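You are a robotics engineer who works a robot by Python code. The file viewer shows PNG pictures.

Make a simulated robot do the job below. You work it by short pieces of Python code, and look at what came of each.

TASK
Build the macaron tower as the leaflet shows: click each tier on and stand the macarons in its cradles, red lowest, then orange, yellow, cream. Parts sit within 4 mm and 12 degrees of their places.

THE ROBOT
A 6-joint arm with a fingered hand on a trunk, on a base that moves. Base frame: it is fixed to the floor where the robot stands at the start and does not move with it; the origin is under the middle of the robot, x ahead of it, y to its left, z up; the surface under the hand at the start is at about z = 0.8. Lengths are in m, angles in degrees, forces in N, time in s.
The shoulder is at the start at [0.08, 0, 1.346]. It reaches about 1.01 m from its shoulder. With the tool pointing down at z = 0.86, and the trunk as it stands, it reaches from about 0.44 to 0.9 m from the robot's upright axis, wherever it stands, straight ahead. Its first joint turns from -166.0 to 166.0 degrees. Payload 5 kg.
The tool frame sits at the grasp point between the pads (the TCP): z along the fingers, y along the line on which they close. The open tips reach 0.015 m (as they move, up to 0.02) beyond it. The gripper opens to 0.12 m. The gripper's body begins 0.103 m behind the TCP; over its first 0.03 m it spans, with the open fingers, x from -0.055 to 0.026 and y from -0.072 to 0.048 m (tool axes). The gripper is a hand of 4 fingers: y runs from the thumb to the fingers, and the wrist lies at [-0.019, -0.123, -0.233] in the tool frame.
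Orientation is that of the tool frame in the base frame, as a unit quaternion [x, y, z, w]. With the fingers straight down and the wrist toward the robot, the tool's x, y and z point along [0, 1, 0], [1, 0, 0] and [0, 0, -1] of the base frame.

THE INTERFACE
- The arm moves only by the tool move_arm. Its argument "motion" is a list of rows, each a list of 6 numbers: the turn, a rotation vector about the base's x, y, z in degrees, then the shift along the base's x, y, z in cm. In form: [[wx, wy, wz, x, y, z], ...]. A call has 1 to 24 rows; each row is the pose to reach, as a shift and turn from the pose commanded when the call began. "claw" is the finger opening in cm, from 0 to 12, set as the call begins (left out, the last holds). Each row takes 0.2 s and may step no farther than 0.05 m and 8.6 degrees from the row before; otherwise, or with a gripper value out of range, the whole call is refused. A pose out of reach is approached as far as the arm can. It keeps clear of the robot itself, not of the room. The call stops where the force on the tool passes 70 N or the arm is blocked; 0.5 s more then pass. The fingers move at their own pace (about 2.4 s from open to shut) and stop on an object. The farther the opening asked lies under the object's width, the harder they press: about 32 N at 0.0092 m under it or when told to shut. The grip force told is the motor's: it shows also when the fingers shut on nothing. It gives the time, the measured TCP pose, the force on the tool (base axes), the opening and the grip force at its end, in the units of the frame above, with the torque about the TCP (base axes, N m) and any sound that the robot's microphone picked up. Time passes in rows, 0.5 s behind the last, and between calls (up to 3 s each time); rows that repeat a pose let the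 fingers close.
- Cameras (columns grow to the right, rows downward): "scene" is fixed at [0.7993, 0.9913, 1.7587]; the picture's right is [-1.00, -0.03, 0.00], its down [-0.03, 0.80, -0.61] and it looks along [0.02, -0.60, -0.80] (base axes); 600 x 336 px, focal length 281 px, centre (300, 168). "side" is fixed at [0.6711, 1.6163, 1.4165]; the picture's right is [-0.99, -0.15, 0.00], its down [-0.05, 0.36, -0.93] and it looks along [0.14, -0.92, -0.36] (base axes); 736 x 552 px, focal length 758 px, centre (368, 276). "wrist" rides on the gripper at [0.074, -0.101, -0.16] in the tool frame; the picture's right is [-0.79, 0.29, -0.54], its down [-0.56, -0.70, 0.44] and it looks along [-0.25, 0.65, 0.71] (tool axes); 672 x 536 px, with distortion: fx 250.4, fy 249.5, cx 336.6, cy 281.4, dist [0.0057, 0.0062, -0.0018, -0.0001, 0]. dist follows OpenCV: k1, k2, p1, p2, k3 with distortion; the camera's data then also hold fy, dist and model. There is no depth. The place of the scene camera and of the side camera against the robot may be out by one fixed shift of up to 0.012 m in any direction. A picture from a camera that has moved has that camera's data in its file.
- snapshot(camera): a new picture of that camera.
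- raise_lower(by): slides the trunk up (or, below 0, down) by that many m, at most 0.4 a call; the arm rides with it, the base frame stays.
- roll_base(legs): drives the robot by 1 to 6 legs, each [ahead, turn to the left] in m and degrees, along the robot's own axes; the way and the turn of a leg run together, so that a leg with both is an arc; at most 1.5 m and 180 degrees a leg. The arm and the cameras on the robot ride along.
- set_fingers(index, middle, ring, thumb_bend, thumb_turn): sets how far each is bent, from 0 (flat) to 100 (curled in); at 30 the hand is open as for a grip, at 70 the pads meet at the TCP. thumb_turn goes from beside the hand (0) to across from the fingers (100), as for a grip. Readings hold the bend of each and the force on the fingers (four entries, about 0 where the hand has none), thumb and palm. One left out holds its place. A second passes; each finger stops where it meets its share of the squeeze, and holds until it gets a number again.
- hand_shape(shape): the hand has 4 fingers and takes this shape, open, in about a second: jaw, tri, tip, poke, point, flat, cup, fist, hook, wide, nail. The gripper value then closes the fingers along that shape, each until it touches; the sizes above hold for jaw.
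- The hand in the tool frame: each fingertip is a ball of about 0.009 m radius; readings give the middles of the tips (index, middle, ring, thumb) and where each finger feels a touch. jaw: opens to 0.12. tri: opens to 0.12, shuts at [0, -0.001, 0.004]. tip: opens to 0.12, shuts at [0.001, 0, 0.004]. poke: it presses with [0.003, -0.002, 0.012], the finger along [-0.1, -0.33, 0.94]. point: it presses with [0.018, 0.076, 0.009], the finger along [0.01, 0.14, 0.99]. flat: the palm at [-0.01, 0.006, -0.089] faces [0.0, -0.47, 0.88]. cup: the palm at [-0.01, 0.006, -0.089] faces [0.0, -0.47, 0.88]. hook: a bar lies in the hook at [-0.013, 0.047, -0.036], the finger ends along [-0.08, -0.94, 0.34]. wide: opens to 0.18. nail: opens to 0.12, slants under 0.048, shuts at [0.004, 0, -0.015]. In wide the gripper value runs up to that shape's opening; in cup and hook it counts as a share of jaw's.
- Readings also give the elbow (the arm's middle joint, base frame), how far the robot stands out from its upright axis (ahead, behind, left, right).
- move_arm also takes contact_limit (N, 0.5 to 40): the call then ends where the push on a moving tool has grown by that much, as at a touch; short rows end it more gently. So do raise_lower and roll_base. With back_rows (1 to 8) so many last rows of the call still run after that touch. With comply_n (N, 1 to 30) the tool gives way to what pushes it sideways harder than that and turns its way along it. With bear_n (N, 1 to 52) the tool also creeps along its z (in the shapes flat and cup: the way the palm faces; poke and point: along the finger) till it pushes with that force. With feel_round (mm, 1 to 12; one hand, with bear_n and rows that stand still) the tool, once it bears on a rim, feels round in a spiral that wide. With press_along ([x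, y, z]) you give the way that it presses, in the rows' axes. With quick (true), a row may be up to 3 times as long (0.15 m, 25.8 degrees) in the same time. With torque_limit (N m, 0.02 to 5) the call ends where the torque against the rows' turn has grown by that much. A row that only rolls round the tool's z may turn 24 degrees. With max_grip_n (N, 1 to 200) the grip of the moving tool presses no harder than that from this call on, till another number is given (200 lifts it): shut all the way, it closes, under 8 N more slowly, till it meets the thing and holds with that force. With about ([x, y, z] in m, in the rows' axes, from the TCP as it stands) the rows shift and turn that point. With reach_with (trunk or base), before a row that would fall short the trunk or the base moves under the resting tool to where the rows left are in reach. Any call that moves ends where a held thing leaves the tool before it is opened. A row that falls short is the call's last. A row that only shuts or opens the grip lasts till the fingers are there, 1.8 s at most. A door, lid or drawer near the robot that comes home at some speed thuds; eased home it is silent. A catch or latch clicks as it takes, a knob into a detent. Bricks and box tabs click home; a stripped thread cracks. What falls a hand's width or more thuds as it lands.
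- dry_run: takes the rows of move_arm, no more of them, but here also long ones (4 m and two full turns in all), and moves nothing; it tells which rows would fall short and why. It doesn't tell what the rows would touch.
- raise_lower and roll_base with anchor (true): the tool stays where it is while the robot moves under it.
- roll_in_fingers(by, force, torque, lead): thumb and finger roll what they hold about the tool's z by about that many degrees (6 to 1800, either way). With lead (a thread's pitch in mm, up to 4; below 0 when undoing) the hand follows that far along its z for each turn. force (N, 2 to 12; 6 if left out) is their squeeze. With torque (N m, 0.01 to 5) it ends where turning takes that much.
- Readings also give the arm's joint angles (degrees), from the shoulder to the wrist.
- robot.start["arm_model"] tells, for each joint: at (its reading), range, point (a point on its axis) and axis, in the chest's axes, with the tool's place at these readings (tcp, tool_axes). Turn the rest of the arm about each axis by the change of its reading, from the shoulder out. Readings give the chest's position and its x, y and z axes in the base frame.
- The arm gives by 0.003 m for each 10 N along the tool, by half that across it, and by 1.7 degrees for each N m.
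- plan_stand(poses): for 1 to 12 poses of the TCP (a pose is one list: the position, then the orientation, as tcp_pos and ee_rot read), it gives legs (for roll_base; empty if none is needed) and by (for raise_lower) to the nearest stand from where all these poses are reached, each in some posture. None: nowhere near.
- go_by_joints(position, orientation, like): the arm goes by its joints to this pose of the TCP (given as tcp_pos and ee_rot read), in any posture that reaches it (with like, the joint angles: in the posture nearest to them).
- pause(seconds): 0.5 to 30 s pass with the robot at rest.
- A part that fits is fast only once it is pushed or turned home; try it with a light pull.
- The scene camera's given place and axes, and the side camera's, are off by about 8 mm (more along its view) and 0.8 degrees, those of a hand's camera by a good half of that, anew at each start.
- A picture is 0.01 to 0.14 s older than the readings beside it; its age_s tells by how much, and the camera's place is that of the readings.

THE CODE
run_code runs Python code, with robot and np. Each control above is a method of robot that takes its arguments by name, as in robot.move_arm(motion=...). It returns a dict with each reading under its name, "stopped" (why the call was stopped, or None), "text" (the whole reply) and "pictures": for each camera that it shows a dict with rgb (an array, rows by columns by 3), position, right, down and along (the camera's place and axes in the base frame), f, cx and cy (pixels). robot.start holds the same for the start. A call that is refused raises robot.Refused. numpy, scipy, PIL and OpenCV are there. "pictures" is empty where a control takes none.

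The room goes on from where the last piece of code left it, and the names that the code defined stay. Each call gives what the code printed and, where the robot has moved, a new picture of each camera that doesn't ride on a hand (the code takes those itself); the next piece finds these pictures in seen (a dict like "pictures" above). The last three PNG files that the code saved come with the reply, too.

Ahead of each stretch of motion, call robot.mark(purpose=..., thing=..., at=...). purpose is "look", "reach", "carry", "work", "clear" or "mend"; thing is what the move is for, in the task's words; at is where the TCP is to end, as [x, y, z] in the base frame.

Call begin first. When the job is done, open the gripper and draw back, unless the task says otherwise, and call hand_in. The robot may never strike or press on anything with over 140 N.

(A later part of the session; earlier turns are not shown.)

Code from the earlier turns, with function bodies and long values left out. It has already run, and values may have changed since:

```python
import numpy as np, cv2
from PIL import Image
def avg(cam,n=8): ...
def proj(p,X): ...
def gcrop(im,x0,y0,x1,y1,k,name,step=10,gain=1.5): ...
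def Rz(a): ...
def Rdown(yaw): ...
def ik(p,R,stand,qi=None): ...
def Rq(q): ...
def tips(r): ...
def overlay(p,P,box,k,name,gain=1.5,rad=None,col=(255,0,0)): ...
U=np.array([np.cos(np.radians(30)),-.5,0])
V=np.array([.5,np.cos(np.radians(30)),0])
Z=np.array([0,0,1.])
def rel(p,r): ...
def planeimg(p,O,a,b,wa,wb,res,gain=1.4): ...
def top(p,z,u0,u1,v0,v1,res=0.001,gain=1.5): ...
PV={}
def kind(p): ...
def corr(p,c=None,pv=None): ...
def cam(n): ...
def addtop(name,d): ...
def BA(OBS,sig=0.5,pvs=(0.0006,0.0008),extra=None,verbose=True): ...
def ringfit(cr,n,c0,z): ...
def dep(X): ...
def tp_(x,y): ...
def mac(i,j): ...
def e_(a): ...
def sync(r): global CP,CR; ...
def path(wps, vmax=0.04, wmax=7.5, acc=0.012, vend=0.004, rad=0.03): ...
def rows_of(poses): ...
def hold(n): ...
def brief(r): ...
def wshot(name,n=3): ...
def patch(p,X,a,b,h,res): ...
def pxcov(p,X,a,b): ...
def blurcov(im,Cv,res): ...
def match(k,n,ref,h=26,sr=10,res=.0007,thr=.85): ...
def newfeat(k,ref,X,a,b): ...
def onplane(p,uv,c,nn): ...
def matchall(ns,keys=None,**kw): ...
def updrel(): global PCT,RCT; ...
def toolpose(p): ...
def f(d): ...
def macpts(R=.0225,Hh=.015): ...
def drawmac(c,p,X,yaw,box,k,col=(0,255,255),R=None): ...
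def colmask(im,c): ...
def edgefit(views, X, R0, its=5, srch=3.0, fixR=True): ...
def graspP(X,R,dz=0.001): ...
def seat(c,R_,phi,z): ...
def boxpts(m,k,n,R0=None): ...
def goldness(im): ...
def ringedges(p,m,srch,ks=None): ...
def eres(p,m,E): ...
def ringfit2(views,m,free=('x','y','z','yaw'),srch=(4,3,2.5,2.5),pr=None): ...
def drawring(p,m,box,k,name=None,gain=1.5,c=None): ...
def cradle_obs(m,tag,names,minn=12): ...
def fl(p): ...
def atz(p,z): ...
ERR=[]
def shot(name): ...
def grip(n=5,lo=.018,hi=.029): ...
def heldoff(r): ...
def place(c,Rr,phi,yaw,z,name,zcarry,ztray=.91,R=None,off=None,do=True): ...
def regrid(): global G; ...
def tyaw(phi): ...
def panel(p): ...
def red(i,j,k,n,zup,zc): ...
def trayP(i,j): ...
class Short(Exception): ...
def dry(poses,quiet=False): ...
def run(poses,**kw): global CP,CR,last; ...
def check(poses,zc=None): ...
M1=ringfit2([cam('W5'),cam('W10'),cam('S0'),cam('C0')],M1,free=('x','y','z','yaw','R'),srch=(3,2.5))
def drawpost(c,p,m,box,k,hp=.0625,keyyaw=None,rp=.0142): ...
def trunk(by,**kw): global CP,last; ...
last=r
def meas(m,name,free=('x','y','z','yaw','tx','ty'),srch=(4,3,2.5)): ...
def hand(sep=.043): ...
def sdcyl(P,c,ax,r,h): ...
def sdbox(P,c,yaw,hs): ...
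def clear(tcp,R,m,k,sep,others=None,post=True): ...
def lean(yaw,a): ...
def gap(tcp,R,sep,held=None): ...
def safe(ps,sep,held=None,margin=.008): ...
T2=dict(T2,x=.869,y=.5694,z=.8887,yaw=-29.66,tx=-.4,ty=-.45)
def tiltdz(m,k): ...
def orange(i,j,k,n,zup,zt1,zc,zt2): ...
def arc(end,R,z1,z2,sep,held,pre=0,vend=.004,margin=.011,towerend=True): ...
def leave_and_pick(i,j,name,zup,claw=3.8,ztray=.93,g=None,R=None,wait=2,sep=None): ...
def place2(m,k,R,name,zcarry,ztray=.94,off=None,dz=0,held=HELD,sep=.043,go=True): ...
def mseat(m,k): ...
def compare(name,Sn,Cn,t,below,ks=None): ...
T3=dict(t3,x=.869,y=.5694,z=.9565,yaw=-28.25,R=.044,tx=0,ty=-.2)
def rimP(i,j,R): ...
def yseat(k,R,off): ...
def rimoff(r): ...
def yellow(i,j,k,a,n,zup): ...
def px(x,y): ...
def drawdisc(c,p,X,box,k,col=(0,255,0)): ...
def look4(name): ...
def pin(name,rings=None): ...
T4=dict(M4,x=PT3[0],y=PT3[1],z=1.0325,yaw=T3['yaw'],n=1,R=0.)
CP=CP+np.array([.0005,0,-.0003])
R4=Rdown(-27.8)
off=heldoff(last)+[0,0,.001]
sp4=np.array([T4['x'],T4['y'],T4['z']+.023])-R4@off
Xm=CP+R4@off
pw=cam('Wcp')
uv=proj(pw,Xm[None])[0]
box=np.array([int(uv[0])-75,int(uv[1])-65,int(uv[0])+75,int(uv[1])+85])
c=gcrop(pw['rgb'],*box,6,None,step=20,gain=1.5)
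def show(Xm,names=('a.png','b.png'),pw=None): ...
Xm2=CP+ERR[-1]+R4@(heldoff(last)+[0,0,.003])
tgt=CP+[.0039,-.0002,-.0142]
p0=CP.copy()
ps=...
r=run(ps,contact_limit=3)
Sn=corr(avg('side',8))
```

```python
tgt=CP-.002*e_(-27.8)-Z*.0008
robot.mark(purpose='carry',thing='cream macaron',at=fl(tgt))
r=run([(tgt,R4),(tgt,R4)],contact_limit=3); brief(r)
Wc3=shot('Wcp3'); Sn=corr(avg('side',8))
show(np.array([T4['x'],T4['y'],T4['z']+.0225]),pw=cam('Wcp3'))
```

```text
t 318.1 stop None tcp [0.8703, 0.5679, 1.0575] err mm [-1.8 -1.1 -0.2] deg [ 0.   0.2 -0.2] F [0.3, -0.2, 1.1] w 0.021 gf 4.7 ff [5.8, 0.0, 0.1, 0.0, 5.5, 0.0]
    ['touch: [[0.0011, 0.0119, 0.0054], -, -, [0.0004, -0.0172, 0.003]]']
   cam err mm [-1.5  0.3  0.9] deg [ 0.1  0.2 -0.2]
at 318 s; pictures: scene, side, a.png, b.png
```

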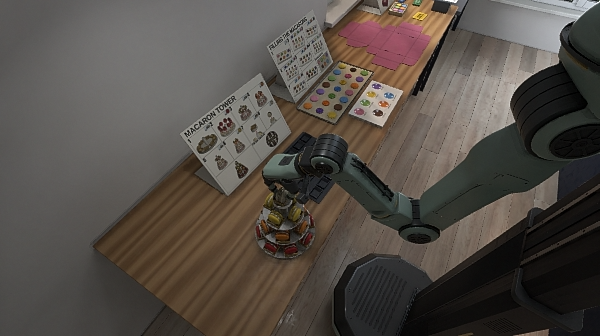

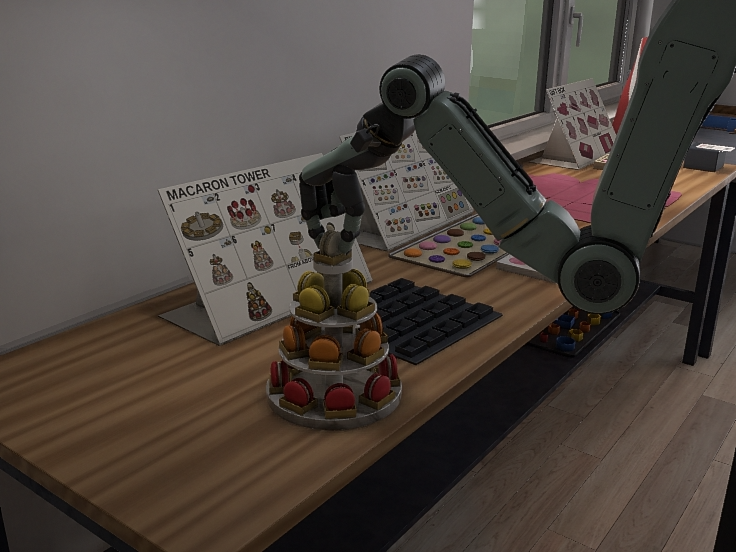

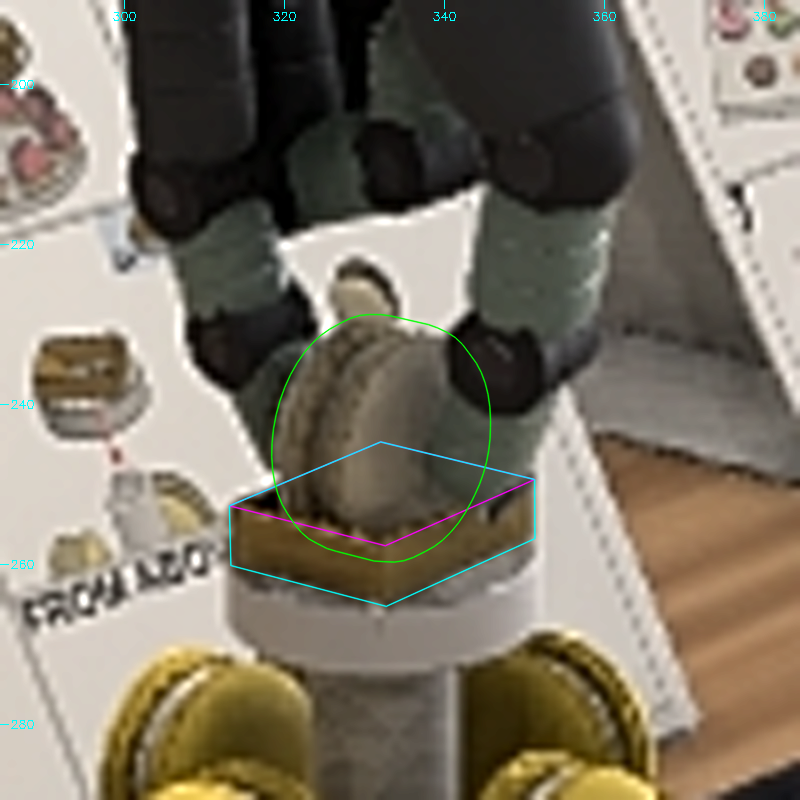

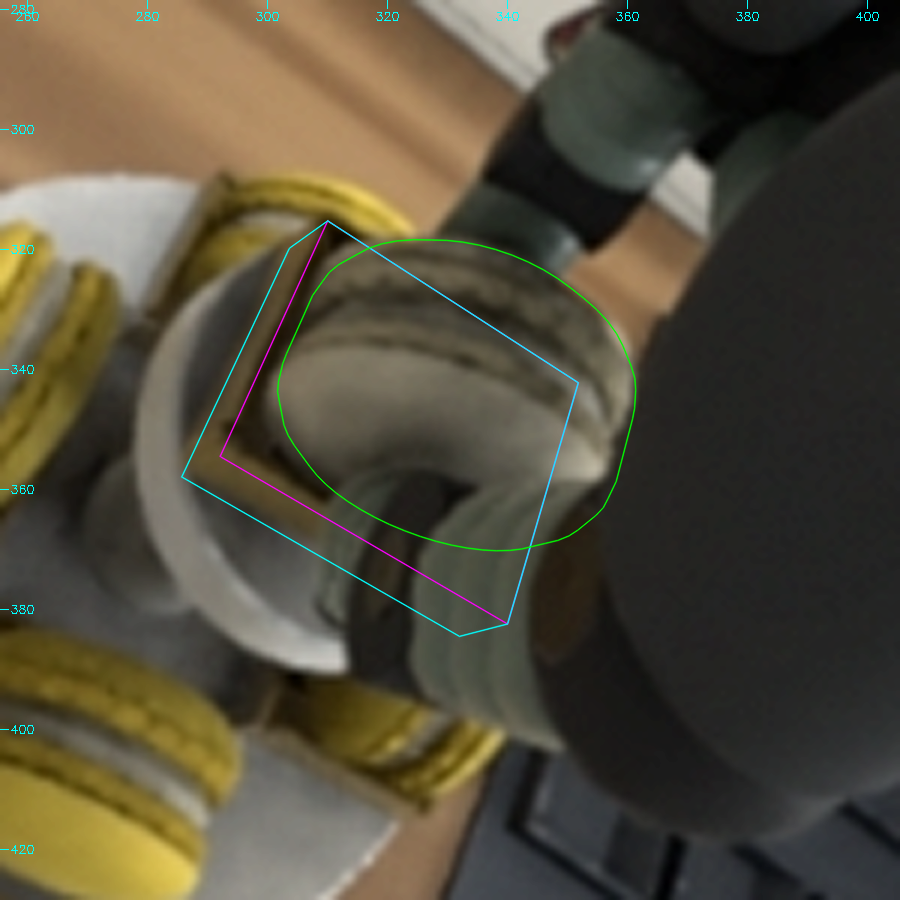

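```python
end=atz(CP-.16*V-.02*U,1.16)
ps=hold(3)+path([(atz(CP,1.15),None,.035),(end,None)],acc=.008,vend=.004)
print(len(ps), np.array([p for p,_ in ps]).round(3)[:10])
if check(ps):
    robot.mark(purpose='clear',thing='cream macaron',at=fl(end))
    r=run(ps,claw=7); brief(r)
    We=shot('Wend'); Sn=corr(avg('side',10)); Cn=corr(avg('scene',10))
    box=np.array([255,215,415,440])
    c=gcrop(Sn['rgb'],*box,5,None,step=20,gain=1.8); Image.fromarray(c).save('a.png')
    Image.fromarray(np.clip(We['rgb']*1.4,0,255).astype(np.uint8)).resize((1344,1072),Image.BICUBIC).save('b.png')
    show(np.array([T4['x'],T4['y'],T4['z']+.0225]),names=('c.png',))
```

```text
15 [[0.872 0.569 1.058]
 [0.872 0.569 1.058]
 [0.872 0.569 1.058]
 [0.872 0.569 1.064]
 [0.872 0.569 1.078]
 [0.872 0.569 1.1  ]
 [0.871 0.568 1.128]
 [0.857 0.548 1.151]
 [0.837 0.522 1.154]
 [0.82  0.5   1.155]]
   dry: would fall short: row 8, 9, 10, 11, 12, 13, 14, 15 (row 8: joint 5 at its end (1 is at the shoulder); short by 0.023 m and 0.0 degrees; the last pose is in reach with the trunk moved by 0.05 m; with reach_with the robot looks for a place from which the rows are in reach)
fingertips at the last pose, as now bent (base frame): [[0.791, 0.432, 1.155], [0.766, 0.431, 1.228], [0.754, 0.413, 1.236], [0.752, 0.451, 1.157]]
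at 318 s; pictures: scene, side
```

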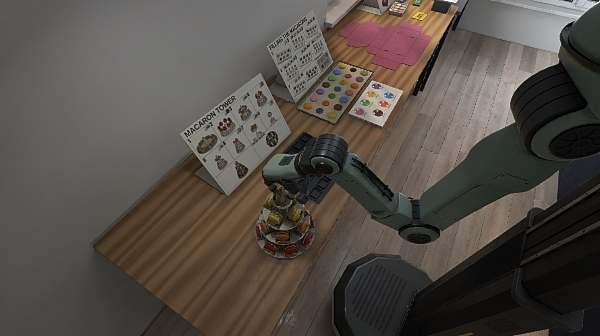

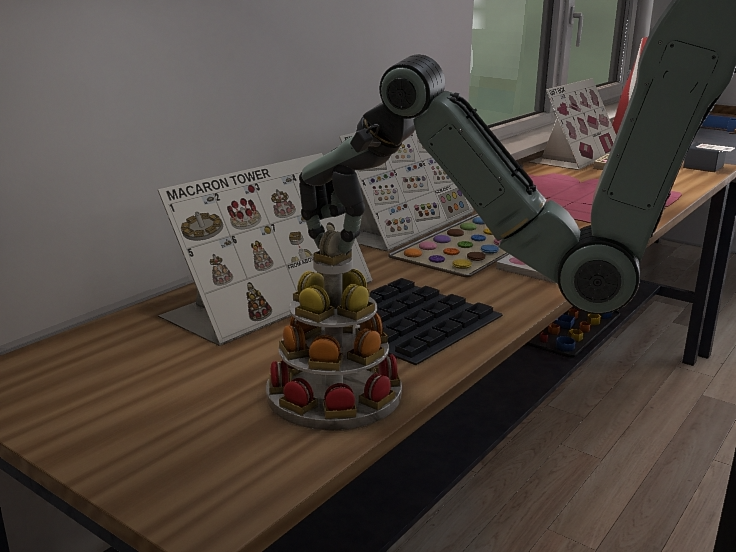

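```python
end=atz(CP-.22*V,1.105)
ps=hold(3)+path([(atz(CP,1.12),None,.02),(end,None)],acc=.008,vend=.004)
print(len(ps), np.array([p for p,_ in ps]).round(3))
if check(ps):
    robot.mark(purpose='clear',thing='cream macaron',at=fl(end))
    r=run(ps,claw=7); brief(r)
    We=shot('Wend'); Sn=corr(avg('side',10)); Cn=corr(avg('scene',10))
    box=np.array([255,215,415,440])
    c=gcrop(Sn['rgb'],*box,5,None,step=20,gain=1.8); Image.fromarray(c).save('a.png')
    Image.fromarray(np.clip(We['rgb']*1.4,0,255).astype(np.uint8)).resize((1344,1072),Image.BICUBIC).save('b.png')
    show(np.array([T4['x'],T4['y'],T4['z']+.0225]),names=('c.png',))
```

```text
16 [[0.872 0.569 1.058]
 [0.872 0.569 1.058]
 [0.872 0.569 1.058]
 [0.872 0.569 1.064]
 [0.872 0.569 1.078]
 [0.872 0.569 1.099]
 [0.865 0.556 1.119]
 [0.847 0.525 1.117]
 [0.829 0.494 1.114]
 [0.813 0.466 1.112]
 [0.799 0.442 1.11 ]
 [0.787 0.422 1.108]
 [0.778 0.405 1.107]
 [0.77  0.393 1.106]
 [0.765 0.384 1.105]
 [0.762 0.379 1.105]]
t 323.2 stop None tcp [0.7601, 0.3766, 1.1055] err mm [-2.  -1.9  0.5] deg [ 0.1 -0.1 -0.1] F [-0.2, 0.4, 0.4] w 0.0698 gf 0.1 ff [0.0, 0.0, 0.0, 0.0, 0.0, 0.0]
   cam err mm [0.  0.7 0. ] deg [ 0.1 -0.1  0. ]
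at 323 s; pictures: scene, side, a.png, b.png, c.png
```

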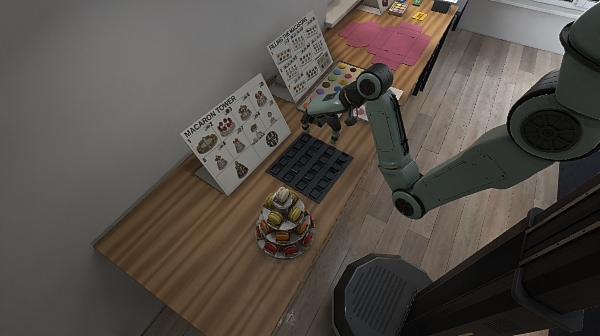

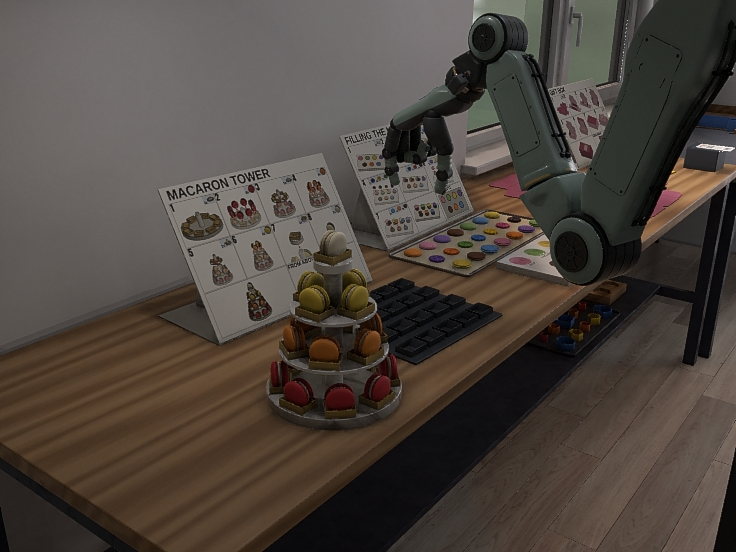

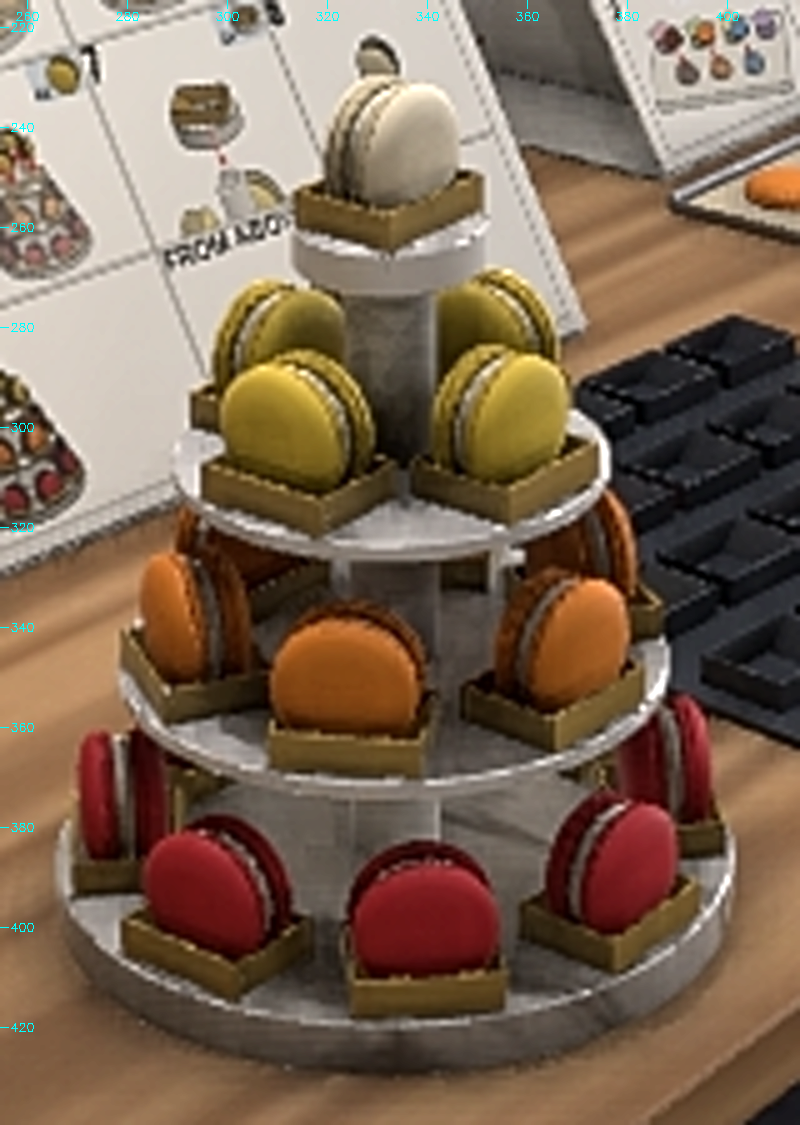

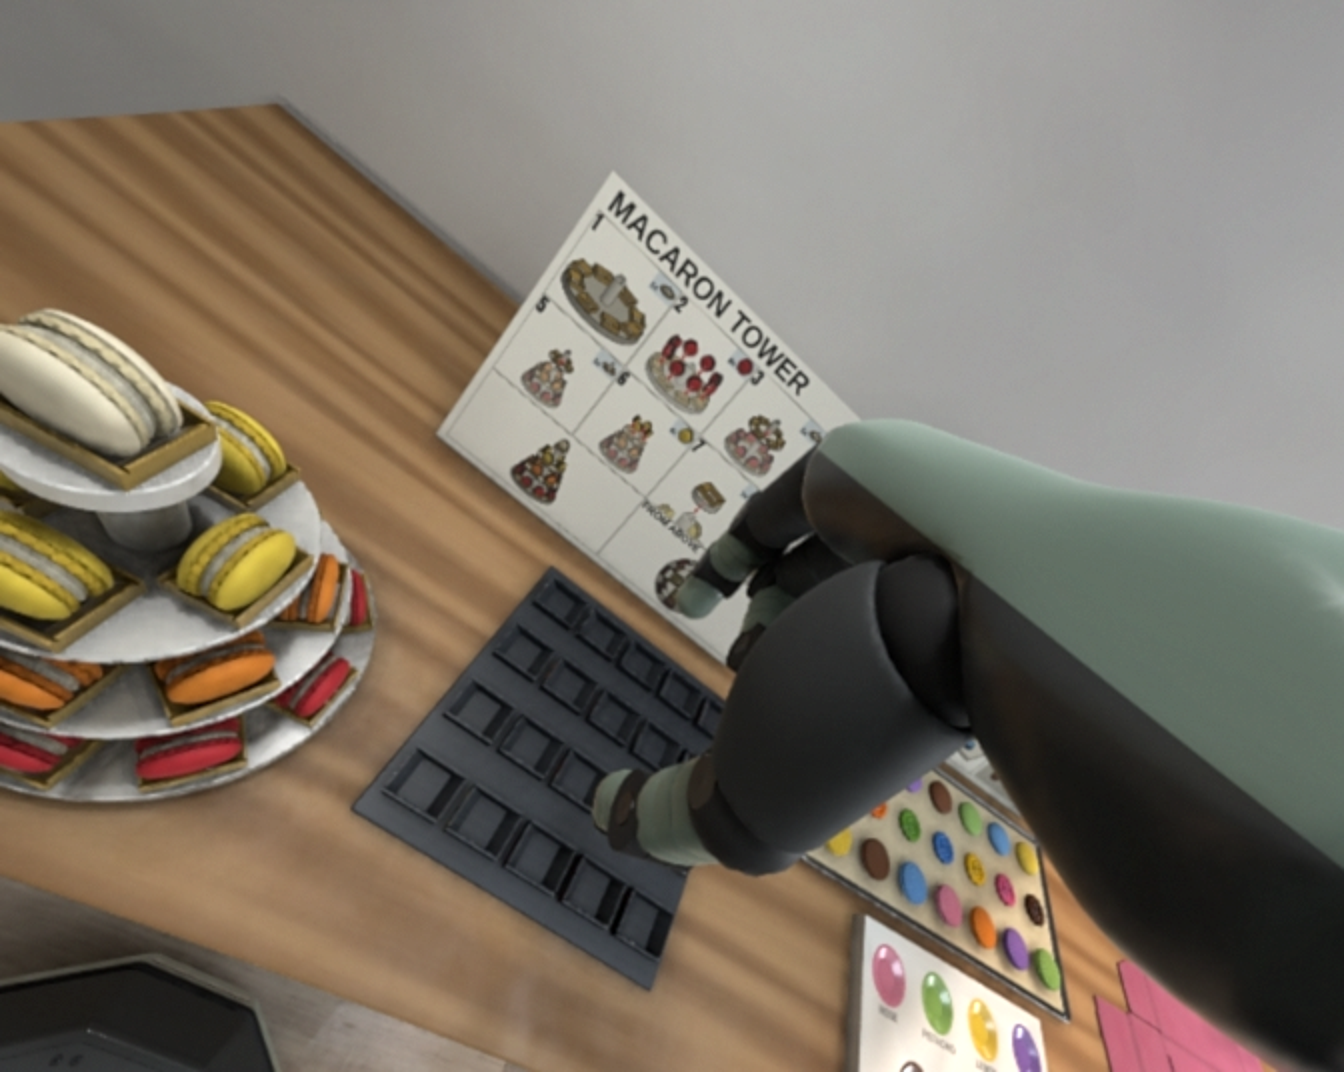

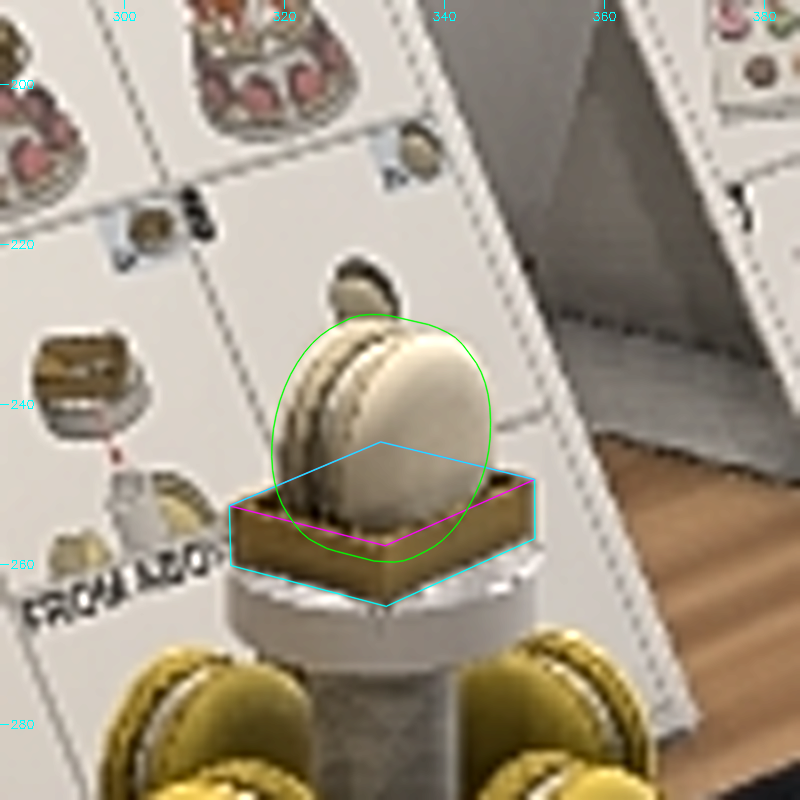

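```python
def overlay(p,box,k,name,gain=1.7,front=None):
    box=np.array(box); c=gcrop(p['rgb'],*box,k,None,step=20,gain=gain)
    for m in (M1,T2,T3,T4):
        for kk in range(m['n']):
            phi=m['yaw']+360/m['n']*kk; X=mseat(m,kk)-Z*.001
            d=p['position']-X; d[2]=0; d/=np.linalg.norm(d)
            if m['n']>=6 and e_(phi)@d<-.45: continue
            drawmac(c,p,X,phi,box,k,col=(0,255,255))
    Image.fromarray(c).save(name)
overlay(Sn,[255,215,415,440],6,'a.png')
overlay(Cn,[245,175,325,265],12,'b.png')
overlay(cam('Wend'),[0,140,200,410],5,'c.png',gain=1.4)
```

```text
at 323 s; pictures: a.png, b.png, c.png
```

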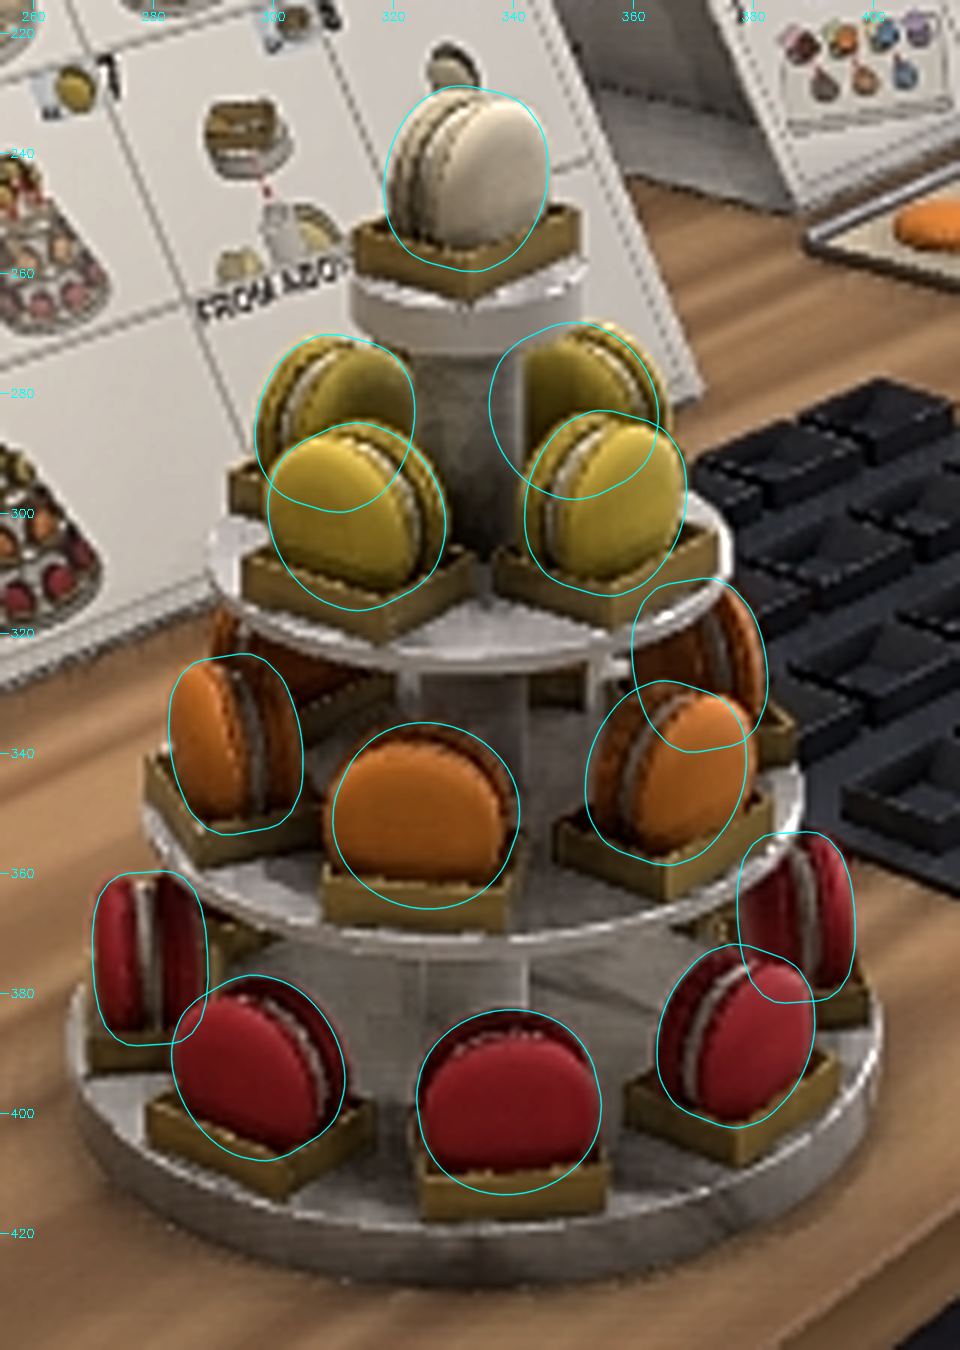

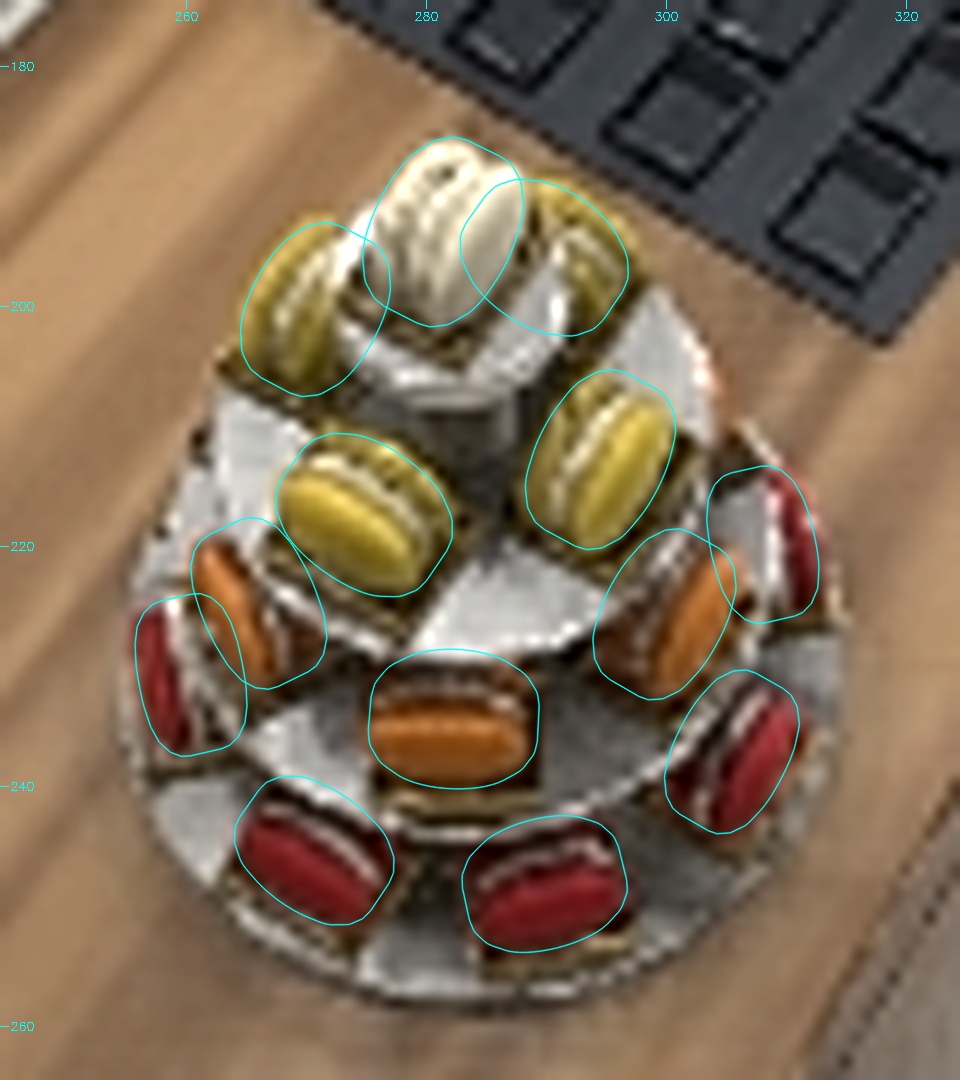

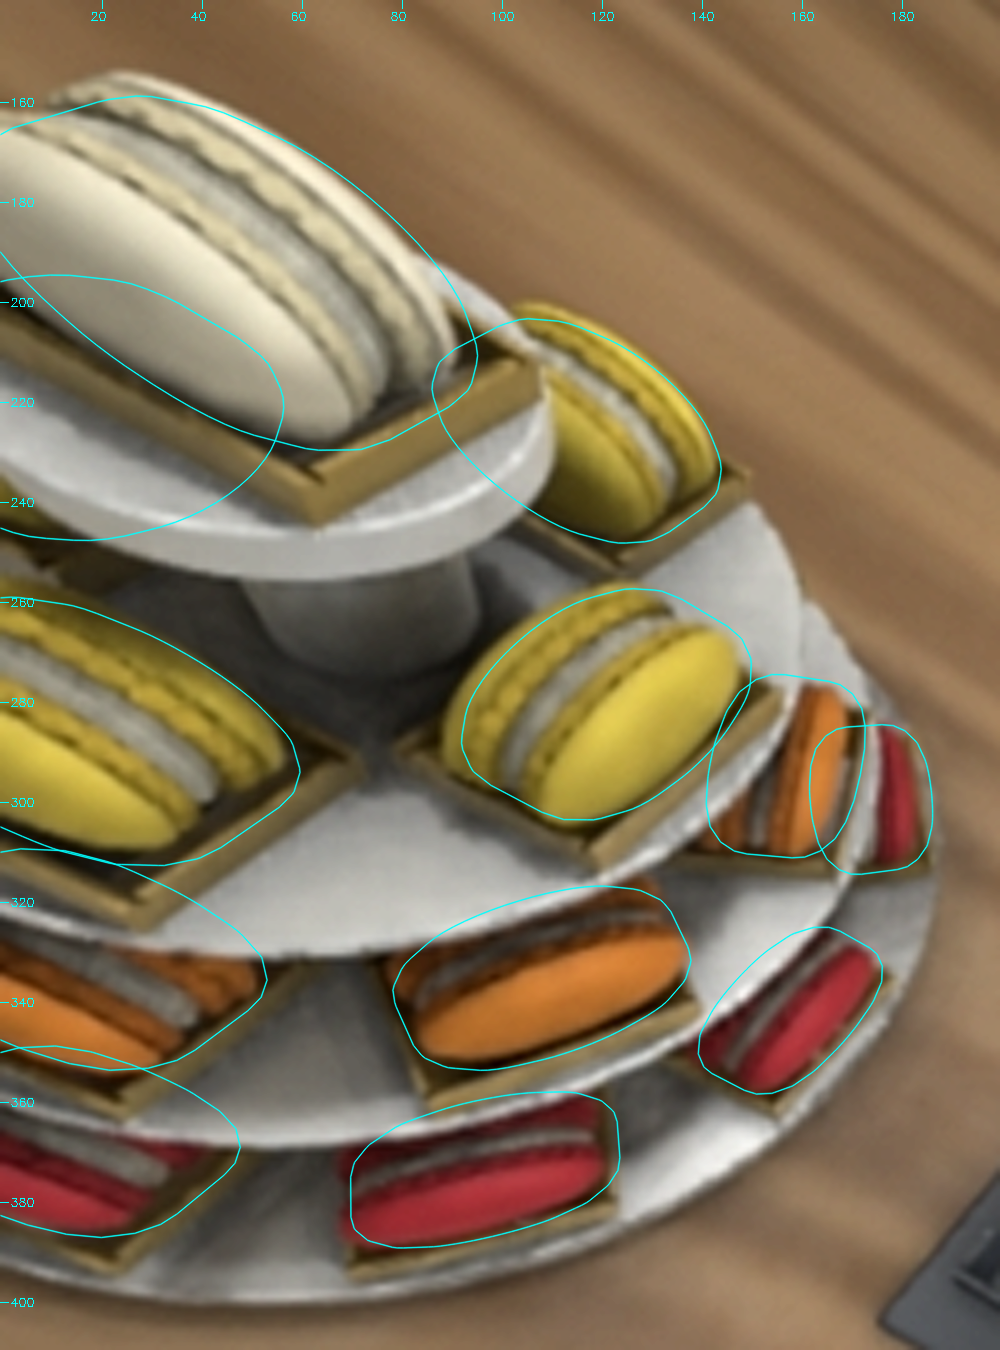

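```python
pw=cam('Wend')
W8=corr(avg('wrist',10),None,PV.get('Wend'))
box=np.array([0,140,170,330]); k=6
c=gcrop(W8['rgb'],*box,k,None,step=20,gain=1.4)
T3w=ringfit2([W8],T3,free=('x','y')); T4w=ringfit2([W8],T4,free=('x','y'))
drawring(W8,T3w,box,k,c=c); drawring(W8,T4w,box,k,c=c)
for m in (T3w,T4w):
    for kk in range(m['n']):
        if m['n']==4 and kk==1: continue
        drawmac(c,W8,mseat(m,kk)-Z*.001,m['yaw']+360/m['n']*kk,box,k,col=(0,255,0))
Image.fromarray(c).save('a.png')
# scale: pixels for 4 mm along the radial, tangential and vertical directions
for nm,m,kk in (('cream',T4w,0),('yellow3',T3w,3)):
    X=mseat(m,kk); phi=m['yaw']+360/m['n']*kk
    print(nm,[ (proj(W8,(X+.004*d)[None])[0]-proj(W8,X[None])[0]).round(1) for d in (e_(phi),e_(phi+90),Z)], [ (proj(Sn,(X+.004*d)[None])[0]-proj(Sn,X[None])[0]).round(1) for d in (e_(phi),e_(phi+90),Z)])
# compare with the start pictures
a=robot.start['pictures']['side']['rgb']; b=Sn['rgb']
Image.fromarray(np.clip(np.vstack([a[100:500],b[100:500]])*1.5,0,255).astype(np.uint8)).save('b.png')
```

```text
{'x': 0.8709, 'y': 0.5722} [63] [0.18]
{'x': 0.8682, 'y': 0.5696} [0] [None]
cream [array([ 6.1, -2.6]), array([-6.7, -3.9]), array([-1.7, -4. ])] [array([-2.1, -0.5]), array([-1.7,  0.7]), array([-0. , -2.6])]
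yellow3 [array([4.2, 2.4]), array([ 3.6, -2.8]), array([-0.3, -1.9])] [array([ 1.6, -0.8]), array([-2. , -0.6]), array([-0. , -2.4])]
at 323 s; pictures: a.png, b.png
```

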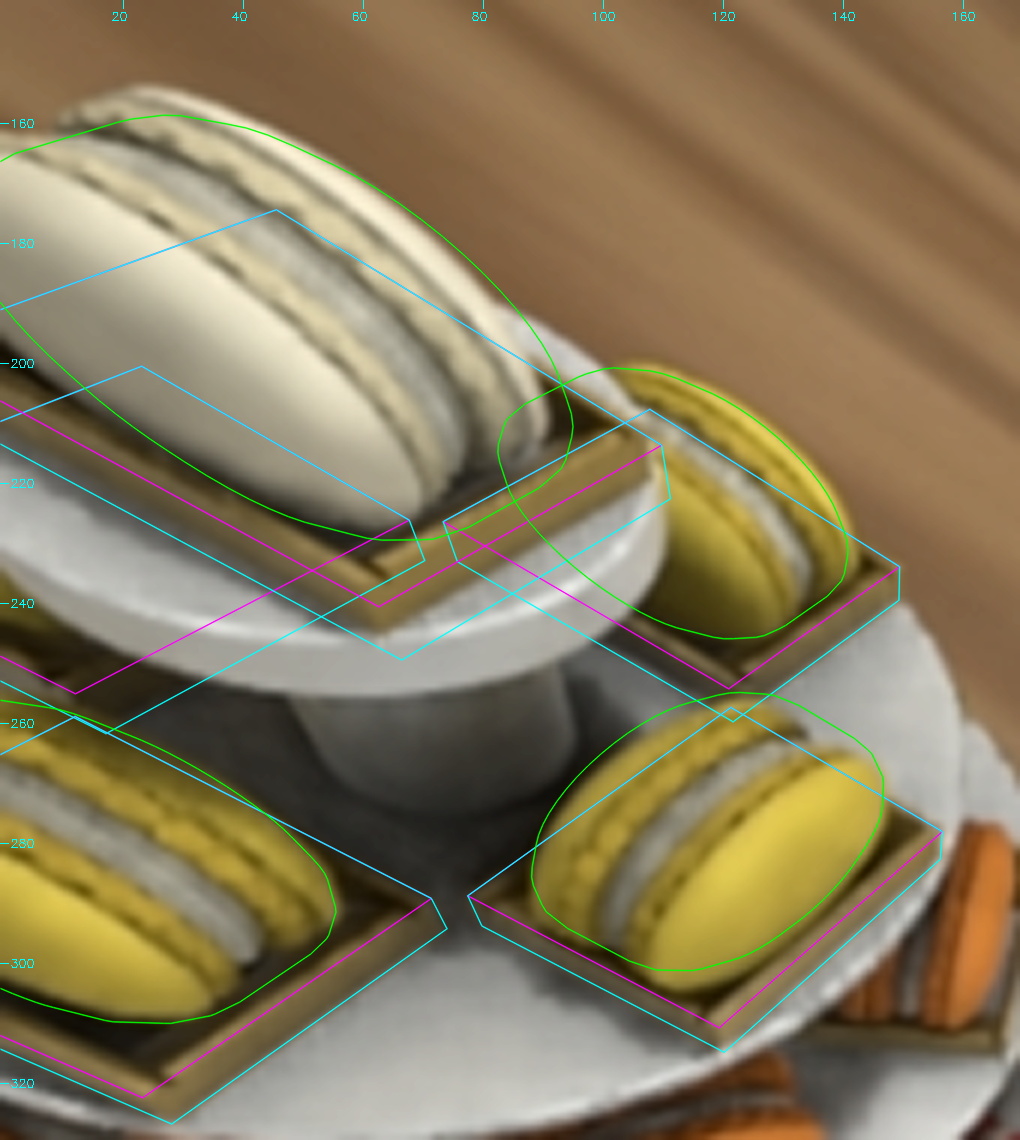

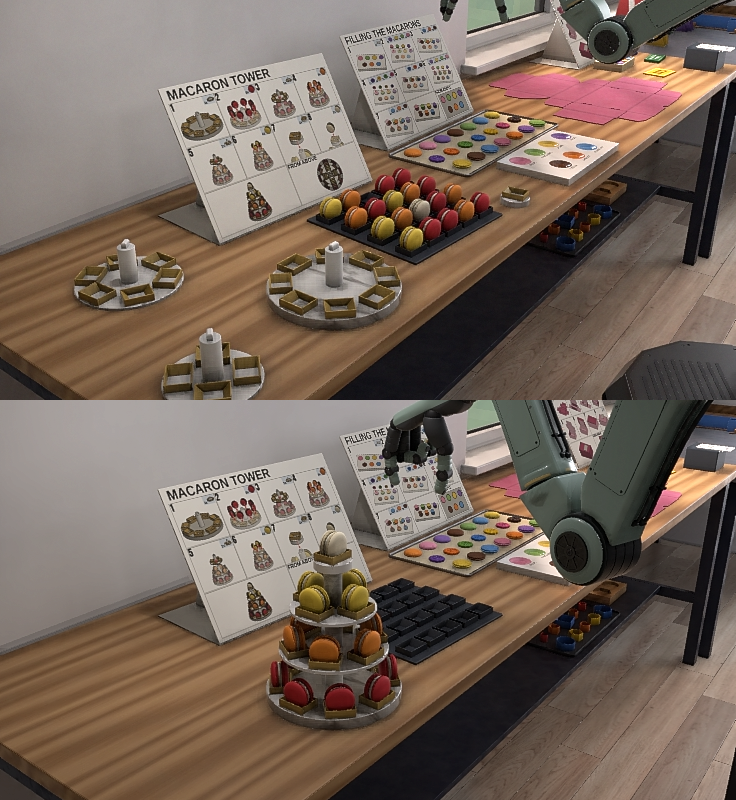

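Request:
hand_in()

```text
Handed in.
```

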